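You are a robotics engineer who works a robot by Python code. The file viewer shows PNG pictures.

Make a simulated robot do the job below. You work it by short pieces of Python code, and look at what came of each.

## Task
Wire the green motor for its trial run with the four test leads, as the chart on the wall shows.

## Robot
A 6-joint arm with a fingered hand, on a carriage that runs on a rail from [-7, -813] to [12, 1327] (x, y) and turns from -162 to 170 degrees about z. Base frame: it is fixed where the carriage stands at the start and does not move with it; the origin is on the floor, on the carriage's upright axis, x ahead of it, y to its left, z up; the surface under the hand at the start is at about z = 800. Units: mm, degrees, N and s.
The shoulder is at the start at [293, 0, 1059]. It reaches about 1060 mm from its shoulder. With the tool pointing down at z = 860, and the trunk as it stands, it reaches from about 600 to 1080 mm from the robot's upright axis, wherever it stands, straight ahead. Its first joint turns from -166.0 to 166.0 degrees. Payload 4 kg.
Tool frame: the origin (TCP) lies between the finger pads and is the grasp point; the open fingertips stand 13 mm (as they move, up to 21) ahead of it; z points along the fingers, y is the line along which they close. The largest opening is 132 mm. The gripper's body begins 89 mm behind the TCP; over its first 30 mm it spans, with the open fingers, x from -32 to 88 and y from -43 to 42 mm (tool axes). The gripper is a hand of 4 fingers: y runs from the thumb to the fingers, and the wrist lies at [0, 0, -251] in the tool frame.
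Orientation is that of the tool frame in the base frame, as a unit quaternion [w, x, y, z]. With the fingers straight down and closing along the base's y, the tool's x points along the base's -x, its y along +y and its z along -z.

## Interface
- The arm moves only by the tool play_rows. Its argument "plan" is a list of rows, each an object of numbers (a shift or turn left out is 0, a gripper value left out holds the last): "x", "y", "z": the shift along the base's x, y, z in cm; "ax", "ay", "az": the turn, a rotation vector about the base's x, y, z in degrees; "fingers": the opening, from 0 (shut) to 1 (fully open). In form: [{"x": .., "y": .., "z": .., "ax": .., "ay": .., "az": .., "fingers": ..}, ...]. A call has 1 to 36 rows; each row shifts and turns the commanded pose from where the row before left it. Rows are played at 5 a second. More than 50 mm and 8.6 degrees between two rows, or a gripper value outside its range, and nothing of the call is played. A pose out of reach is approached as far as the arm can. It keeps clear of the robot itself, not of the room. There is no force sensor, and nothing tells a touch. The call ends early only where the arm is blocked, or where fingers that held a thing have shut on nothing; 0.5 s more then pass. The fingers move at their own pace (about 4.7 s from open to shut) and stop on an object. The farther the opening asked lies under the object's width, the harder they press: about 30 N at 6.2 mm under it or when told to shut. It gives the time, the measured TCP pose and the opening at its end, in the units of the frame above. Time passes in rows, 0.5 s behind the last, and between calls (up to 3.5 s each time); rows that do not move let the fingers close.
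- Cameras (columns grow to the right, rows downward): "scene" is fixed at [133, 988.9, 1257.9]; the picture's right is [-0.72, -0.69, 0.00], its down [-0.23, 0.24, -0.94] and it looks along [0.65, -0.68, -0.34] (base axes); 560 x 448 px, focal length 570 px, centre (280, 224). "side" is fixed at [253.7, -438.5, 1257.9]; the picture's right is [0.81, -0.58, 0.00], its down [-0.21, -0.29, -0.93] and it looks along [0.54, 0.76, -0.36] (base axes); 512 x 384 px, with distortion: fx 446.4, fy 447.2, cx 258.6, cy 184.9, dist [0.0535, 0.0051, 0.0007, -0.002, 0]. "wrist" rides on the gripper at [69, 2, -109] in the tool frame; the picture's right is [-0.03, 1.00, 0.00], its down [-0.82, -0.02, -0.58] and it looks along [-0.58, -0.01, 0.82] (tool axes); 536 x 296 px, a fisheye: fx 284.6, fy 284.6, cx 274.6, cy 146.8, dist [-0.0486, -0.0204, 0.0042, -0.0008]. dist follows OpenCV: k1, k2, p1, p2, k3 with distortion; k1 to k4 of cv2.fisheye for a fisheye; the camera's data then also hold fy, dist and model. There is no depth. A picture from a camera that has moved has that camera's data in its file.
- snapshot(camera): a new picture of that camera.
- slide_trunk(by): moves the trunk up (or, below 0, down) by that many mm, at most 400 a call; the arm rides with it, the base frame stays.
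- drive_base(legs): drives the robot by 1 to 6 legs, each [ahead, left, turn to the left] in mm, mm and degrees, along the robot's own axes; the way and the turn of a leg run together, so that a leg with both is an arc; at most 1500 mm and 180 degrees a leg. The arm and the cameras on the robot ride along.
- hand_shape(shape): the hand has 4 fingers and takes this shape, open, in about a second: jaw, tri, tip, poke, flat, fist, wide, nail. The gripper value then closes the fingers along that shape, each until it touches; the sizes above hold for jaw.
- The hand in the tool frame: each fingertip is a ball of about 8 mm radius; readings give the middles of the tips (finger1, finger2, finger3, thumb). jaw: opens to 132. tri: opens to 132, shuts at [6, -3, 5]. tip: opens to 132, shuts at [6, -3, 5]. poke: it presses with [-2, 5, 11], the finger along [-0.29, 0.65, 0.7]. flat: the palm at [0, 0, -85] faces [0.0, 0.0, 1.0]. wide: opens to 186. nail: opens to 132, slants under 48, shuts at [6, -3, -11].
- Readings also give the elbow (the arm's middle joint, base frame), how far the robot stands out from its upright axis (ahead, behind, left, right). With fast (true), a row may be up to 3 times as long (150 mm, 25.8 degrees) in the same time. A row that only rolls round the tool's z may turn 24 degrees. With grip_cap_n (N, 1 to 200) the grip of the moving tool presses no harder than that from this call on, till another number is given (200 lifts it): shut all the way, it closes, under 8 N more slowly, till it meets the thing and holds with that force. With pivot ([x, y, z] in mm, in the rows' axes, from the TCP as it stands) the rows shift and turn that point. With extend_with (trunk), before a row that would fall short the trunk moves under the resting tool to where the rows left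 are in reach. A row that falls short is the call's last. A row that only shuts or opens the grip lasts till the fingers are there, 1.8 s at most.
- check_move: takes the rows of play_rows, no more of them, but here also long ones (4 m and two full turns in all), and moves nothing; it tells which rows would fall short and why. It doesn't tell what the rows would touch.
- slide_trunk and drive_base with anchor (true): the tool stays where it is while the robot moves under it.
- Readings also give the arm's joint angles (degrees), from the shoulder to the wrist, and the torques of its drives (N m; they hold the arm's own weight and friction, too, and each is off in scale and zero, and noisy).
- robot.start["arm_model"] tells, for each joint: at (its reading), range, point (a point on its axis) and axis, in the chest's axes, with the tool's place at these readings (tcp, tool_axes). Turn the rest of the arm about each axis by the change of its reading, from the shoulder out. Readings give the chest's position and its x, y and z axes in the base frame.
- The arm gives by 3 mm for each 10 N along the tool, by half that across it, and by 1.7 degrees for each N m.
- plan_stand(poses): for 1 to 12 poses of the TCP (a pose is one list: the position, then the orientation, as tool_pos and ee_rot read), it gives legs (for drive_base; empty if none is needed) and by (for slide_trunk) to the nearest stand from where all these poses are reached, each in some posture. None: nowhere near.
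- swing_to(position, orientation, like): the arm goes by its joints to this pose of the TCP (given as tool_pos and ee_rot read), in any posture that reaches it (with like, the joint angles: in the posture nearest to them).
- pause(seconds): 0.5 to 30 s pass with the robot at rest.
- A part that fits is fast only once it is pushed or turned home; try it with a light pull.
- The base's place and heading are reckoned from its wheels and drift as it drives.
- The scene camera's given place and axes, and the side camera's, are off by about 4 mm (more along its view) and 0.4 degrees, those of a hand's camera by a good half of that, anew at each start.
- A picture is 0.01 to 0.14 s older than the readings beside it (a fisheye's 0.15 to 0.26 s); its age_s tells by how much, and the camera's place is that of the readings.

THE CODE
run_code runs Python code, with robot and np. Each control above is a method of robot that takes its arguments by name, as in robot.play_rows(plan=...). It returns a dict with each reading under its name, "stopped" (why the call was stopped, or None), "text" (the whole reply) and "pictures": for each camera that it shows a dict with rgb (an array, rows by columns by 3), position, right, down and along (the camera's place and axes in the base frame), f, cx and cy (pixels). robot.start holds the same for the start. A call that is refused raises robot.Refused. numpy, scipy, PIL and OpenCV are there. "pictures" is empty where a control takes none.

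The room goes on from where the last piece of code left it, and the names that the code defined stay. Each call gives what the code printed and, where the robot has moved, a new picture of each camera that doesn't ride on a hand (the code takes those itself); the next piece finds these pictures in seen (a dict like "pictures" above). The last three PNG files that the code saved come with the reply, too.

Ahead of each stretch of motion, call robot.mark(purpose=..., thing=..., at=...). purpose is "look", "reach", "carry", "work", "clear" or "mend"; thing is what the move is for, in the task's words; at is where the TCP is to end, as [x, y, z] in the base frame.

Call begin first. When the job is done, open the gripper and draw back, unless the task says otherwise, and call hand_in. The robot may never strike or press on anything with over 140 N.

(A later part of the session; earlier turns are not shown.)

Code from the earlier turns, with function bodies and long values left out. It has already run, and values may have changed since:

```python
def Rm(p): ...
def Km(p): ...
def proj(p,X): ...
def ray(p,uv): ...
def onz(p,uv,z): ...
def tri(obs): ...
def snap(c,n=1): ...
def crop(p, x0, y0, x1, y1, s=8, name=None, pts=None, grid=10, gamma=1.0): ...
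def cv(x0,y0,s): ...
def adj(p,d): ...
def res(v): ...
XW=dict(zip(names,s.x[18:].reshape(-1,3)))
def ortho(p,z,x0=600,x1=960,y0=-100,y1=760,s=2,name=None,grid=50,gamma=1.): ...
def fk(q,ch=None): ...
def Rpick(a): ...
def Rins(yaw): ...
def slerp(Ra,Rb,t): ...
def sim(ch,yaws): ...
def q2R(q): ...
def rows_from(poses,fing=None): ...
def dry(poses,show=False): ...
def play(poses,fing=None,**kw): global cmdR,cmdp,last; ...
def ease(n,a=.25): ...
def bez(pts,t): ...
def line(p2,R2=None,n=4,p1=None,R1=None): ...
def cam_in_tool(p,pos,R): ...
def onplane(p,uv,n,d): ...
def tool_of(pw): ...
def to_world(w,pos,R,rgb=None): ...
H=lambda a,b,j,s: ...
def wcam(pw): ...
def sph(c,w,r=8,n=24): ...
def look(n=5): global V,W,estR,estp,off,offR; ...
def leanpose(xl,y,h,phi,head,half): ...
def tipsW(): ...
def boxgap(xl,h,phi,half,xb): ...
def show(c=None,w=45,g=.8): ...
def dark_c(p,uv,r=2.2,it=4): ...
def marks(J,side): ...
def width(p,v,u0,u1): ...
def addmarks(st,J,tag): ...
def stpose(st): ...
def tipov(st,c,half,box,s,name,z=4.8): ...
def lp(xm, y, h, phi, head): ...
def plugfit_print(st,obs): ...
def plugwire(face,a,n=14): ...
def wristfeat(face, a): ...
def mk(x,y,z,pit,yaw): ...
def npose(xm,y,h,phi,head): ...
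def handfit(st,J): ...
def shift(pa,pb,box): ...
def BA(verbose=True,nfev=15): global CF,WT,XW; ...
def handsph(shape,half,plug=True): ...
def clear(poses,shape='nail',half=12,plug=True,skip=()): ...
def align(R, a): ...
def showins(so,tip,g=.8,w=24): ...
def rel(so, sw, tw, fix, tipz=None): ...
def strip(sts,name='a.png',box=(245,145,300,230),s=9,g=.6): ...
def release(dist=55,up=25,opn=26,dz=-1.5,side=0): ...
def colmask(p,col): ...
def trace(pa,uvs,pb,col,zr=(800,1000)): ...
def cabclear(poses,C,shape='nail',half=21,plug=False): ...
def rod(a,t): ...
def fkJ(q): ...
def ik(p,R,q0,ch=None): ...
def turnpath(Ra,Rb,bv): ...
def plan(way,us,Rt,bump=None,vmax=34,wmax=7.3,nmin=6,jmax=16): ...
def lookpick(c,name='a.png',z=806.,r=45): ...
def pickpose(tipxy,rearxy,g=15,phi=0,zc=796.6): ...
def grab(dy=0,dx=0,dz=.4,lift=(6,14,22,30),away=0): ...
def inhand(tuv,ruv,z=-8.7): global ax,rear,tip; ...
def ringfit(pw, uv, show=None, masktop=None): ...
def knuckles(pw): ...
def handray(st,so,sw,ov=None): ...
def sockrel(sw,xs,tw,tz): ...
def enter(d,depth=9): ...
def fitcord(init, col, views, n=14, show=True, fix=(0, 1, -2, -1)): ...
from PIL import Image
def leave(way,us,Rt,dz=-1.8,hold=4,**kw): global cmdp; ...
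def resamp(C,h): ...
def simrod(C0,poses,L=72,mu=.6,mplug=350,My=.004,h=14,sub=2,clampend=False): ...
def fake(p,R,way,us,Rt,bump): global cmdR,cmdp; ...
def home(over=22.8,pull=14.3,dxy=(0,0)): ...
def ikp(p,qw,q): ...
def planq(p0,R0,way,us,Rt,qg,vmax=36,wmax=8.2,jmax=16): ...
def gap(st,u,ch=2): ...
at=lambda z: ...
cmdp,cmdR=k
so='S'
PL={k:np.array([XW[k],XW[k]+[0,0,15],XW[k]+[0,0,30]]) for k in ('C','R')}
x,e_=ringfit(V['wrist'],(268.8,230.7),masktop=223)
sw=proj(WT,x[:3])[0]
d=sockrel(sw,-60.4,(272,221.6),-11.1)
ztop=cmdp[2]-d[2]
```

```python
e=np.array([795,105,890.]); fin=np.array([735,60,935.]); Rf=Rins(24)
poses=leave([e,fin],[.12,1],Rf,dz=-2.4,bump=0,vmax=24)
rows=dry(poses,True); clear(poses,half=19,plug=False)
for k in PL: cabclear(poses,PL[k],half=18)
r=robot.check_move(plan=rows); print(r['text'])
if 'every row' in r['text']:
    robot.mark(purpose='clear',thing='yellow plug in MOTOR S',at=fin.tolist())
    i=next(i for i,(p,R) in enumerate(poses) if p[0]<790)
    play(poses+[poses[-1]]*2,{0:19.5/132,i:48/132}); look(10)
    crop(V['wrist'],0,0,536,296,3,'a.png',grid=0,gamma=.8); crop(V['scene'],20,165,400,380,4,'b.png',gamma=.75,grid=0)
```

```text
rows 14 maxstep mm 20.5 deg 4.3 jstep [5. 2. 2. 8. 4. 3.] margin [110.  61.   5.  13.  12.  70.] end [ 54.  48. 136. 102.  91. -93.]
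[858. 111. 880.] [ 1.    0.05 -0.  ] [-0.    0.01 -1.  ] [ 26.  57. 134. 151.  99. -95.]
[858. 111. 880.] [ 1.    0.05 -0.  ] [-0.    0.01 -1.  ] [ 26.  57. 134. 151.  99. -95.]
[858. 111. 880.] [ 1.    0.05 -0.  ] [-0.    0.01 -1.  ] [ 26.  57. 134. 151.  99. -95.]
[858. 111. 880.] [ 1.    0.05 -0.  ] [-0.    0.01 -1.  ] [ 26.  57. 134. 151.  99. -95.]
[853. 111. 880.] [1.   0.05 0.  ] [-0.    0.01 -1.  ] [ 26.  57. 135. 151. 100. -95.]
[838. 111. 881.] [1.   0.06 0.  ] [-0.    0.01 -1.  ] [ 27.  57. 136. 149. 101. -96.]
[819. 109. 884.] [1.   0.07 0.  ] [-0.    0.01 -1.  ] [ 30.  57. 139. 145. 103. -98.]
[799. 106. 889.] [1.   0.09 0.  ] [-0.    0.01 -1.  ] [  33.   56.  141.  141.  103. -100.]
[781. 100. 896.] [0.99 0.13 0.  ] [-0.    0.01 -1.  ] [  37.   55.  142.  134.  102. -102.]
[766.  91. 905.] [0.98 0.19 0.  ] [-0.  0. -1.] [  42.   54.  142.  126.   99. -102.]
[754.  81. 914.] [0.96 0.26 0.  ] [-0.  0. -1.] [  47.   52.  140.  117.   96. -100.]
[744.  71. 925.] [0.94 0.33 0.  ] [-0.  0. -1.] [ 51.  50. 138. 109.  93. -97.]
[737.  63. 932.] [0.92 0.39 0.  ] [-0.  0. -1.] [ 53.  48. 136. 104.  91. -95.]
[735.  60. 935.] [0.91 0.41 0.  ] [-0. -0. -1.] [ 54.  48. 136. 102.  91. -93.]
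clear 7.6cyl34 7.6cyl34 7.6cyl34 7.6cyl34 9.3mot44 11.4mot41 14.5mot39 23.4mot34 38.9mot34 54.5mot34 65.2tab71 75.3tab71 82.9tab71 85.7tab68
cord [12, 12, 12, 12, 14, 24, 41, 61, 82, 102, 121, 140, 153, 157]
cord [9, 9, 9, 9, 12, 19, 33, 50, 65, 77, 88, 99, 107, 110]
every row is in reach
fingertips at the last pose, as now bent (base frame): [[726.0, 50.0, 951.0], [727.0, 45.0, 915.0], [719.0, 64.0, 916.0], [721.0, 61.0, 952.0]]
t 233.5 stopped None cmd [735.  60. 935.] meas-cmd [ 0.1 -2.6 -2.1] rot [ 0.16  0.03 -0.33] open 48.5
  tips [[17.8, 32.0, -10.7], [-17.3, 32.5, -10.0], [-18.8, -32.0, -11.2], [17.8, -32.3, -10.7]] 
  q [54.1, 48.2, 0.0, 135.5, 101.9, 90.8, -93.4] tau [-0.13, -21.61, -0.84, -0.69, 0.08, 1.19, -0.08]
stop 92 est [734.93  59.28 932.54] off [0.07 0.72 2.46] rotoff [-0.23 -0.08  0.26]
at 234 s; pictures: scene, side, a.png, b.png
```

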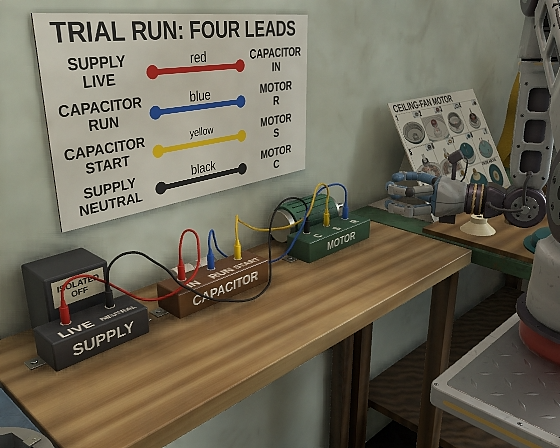

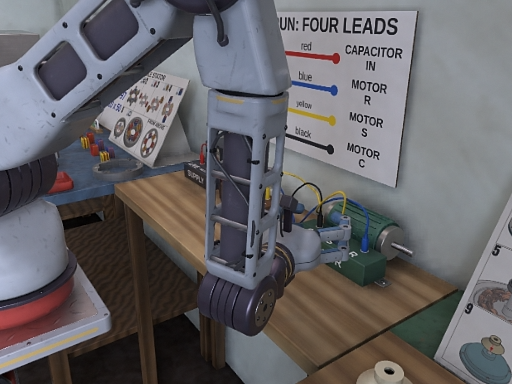

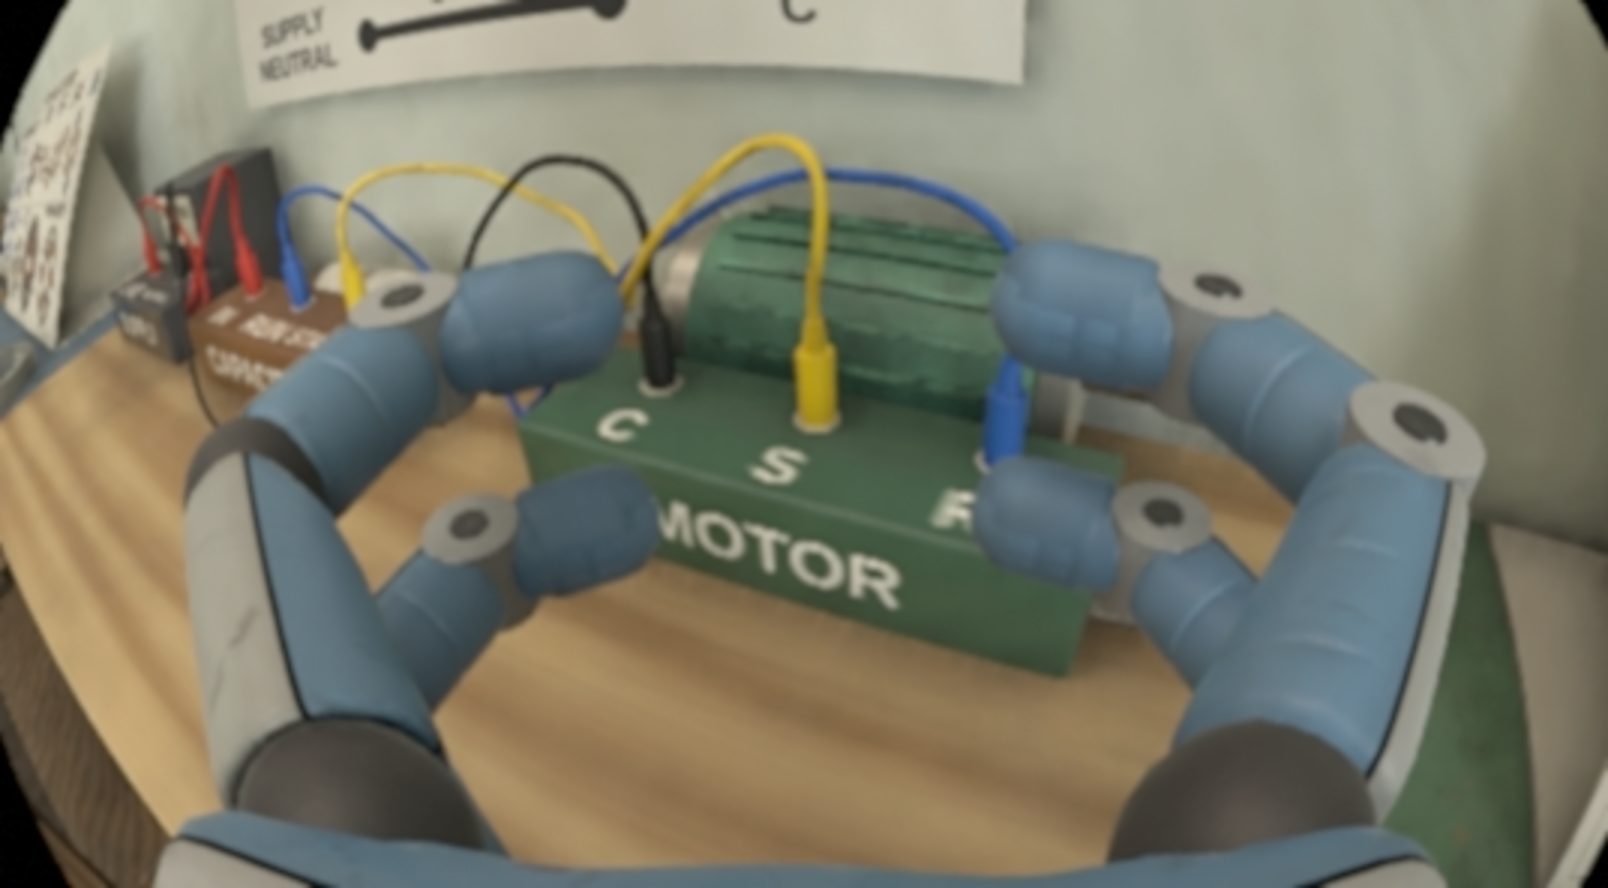

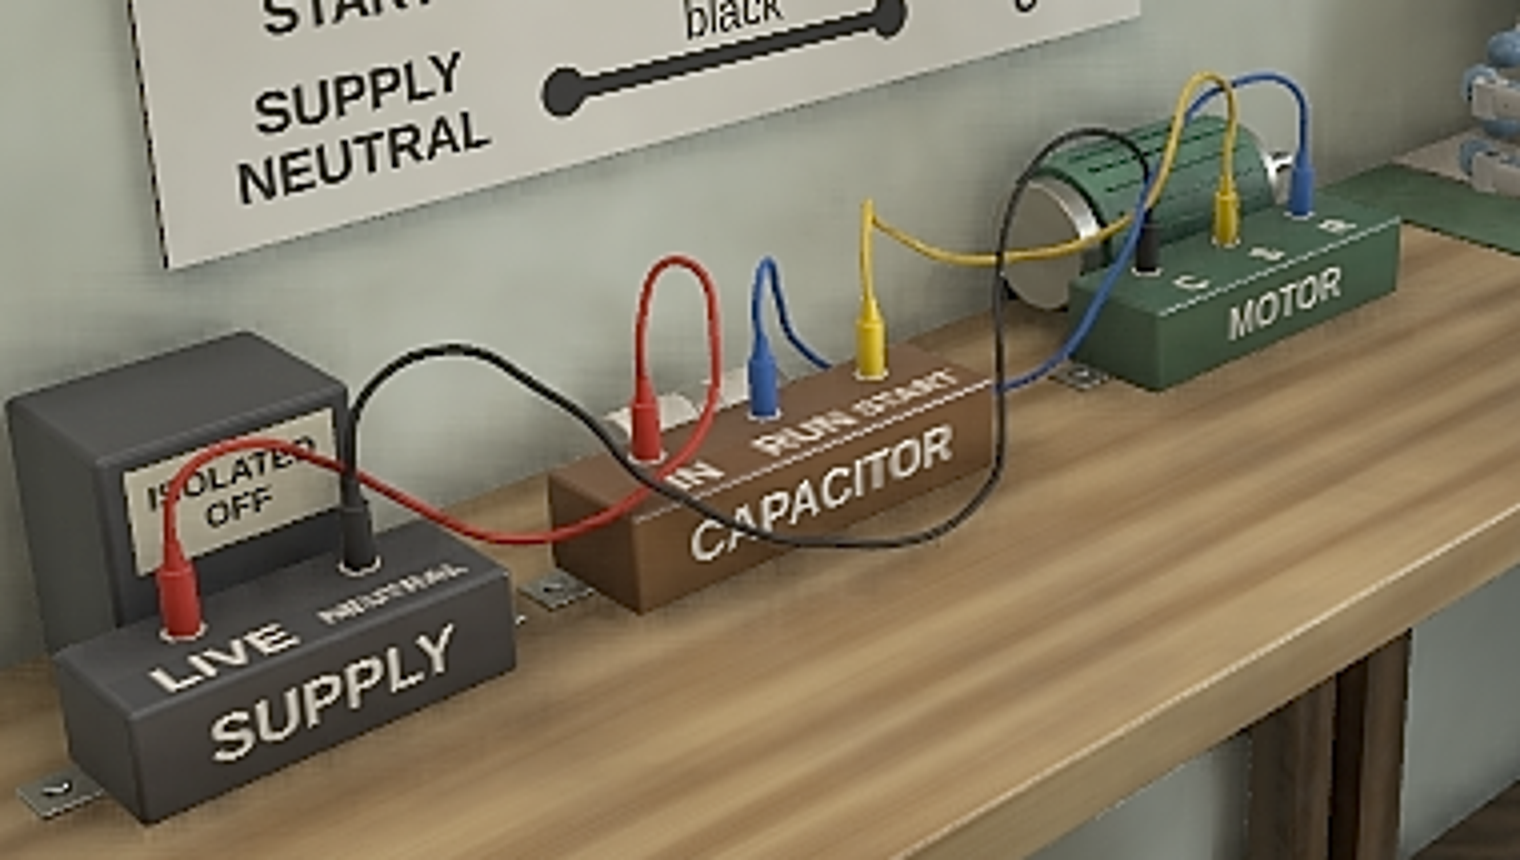

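```python
pc=dict(CF['scene'],rgb=snap('scene',16)['rgb']); ims=[]
for k in ('LIVE','NEUTRAL','IN','RUN','START','C','S','R'):
    u,v=proj(pc,XW[k]+[0,0,14])[0].round().astype(int); ims.append(np.array(crop(pc,u-14,v-18,u+14,v+18,13,None,grid=0,gamma=.65,pts=proj(pc,[XW[k],XW[k]+[0,0,26]]))))
Image.fromarray(np.vstack([np.hstack(ims[:4]),np.hstack(ims[4:])])).save('a.png')
Image.fromarray(np.hstack([robot.start['pictures']['scene']['rgb'],pc['rgb']])).resize((1680,672),Image.LANCZOS).save('b.png')
Image.fromarray(np.hstack([robot.start['pictures']['side']['rgb'],V['side']['rgb']])).resize((1536,576),Image.LANCZOS).save('c.png')
```

```text
at 234 s; pictures: a.png, b.png, c.png
```

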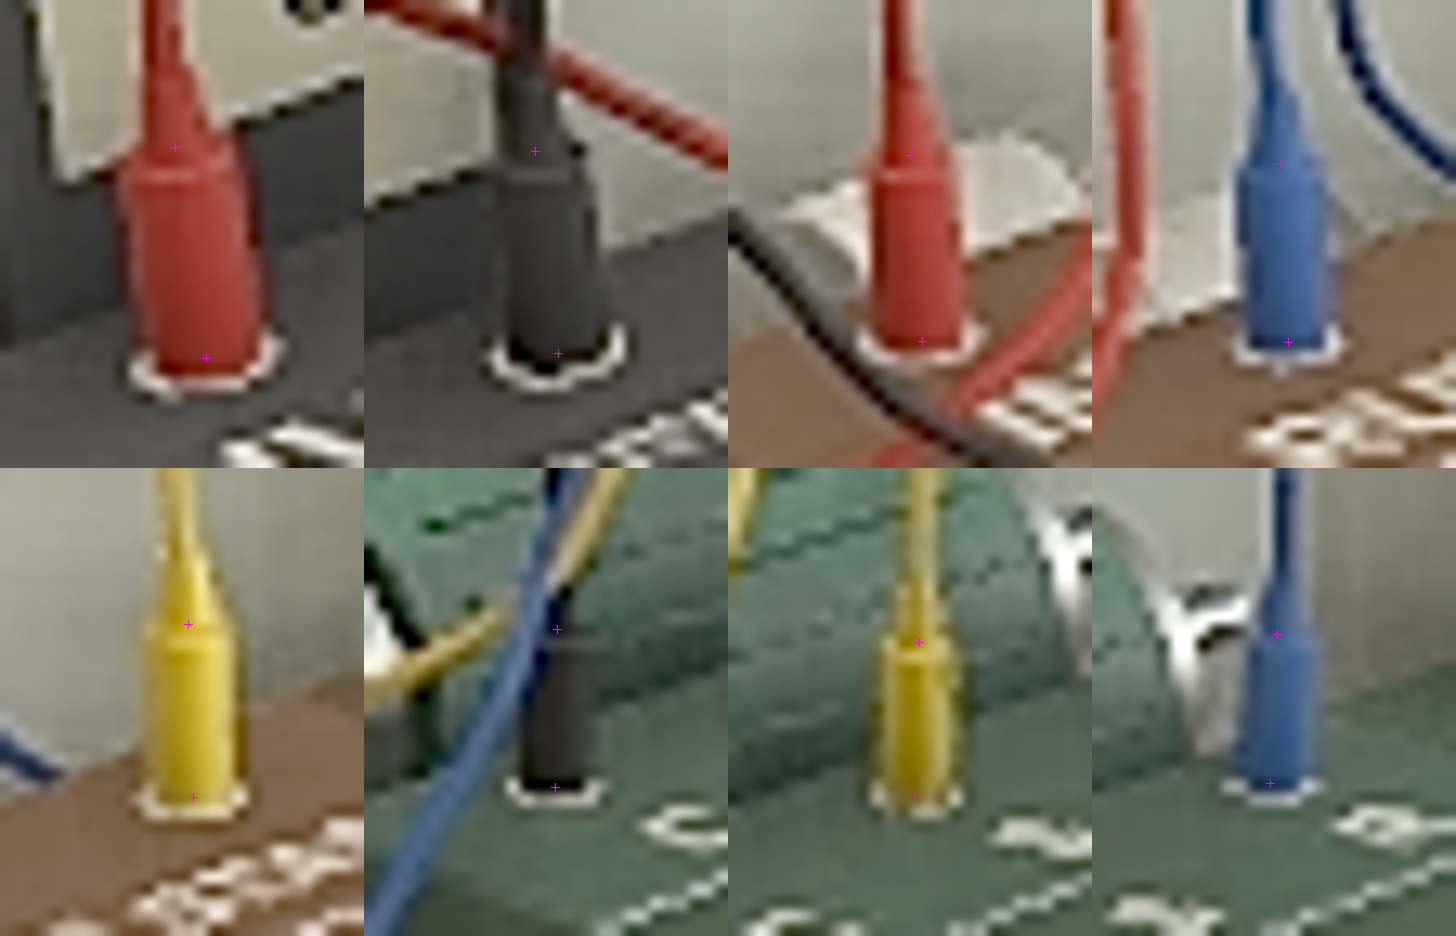

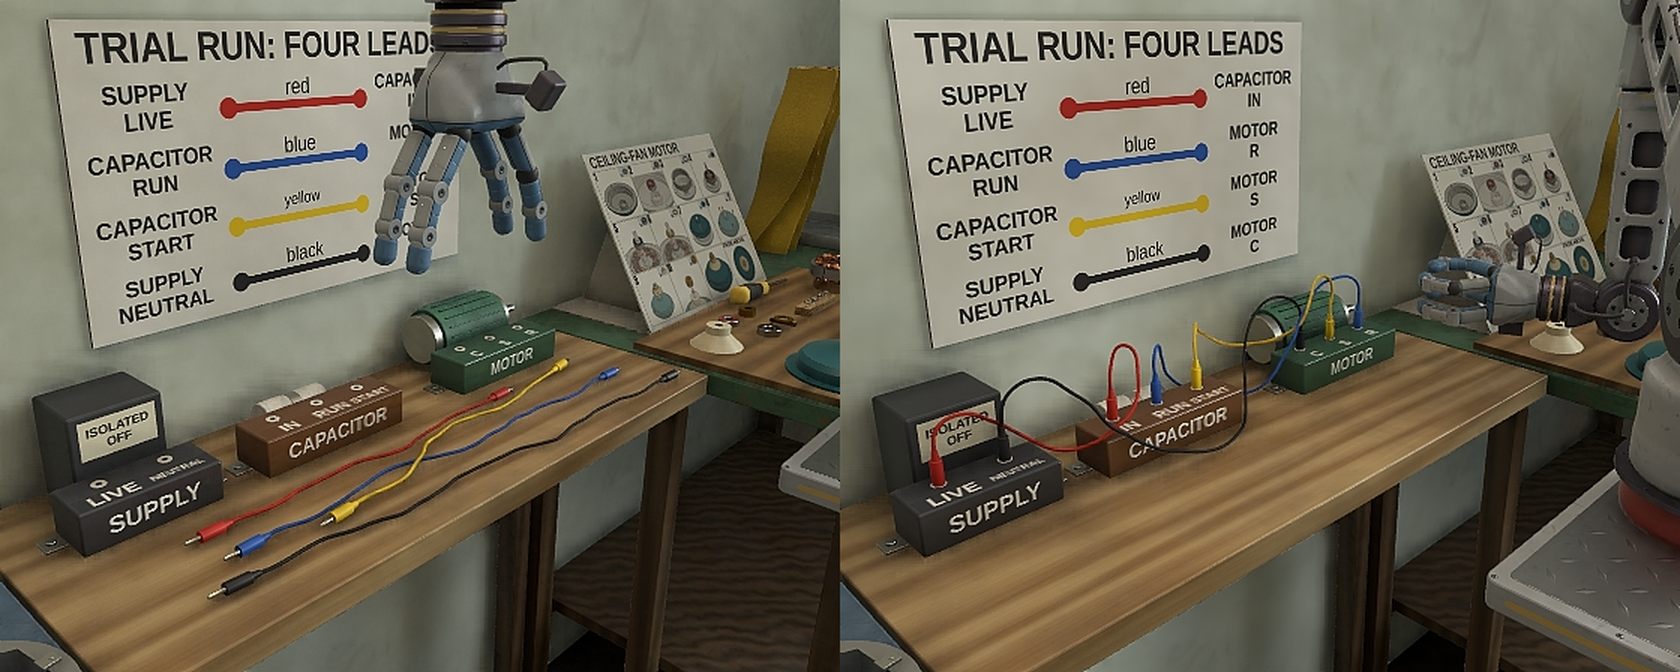

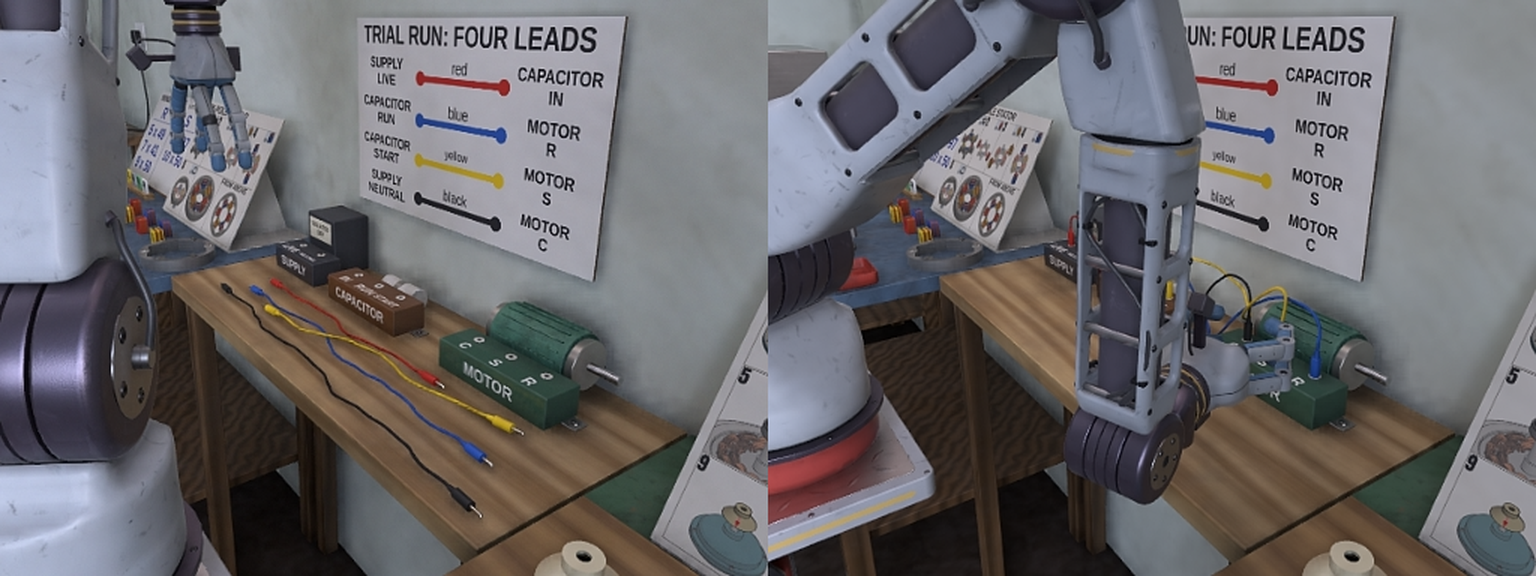

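Request:
hand_in()

```text
Handed in.
```

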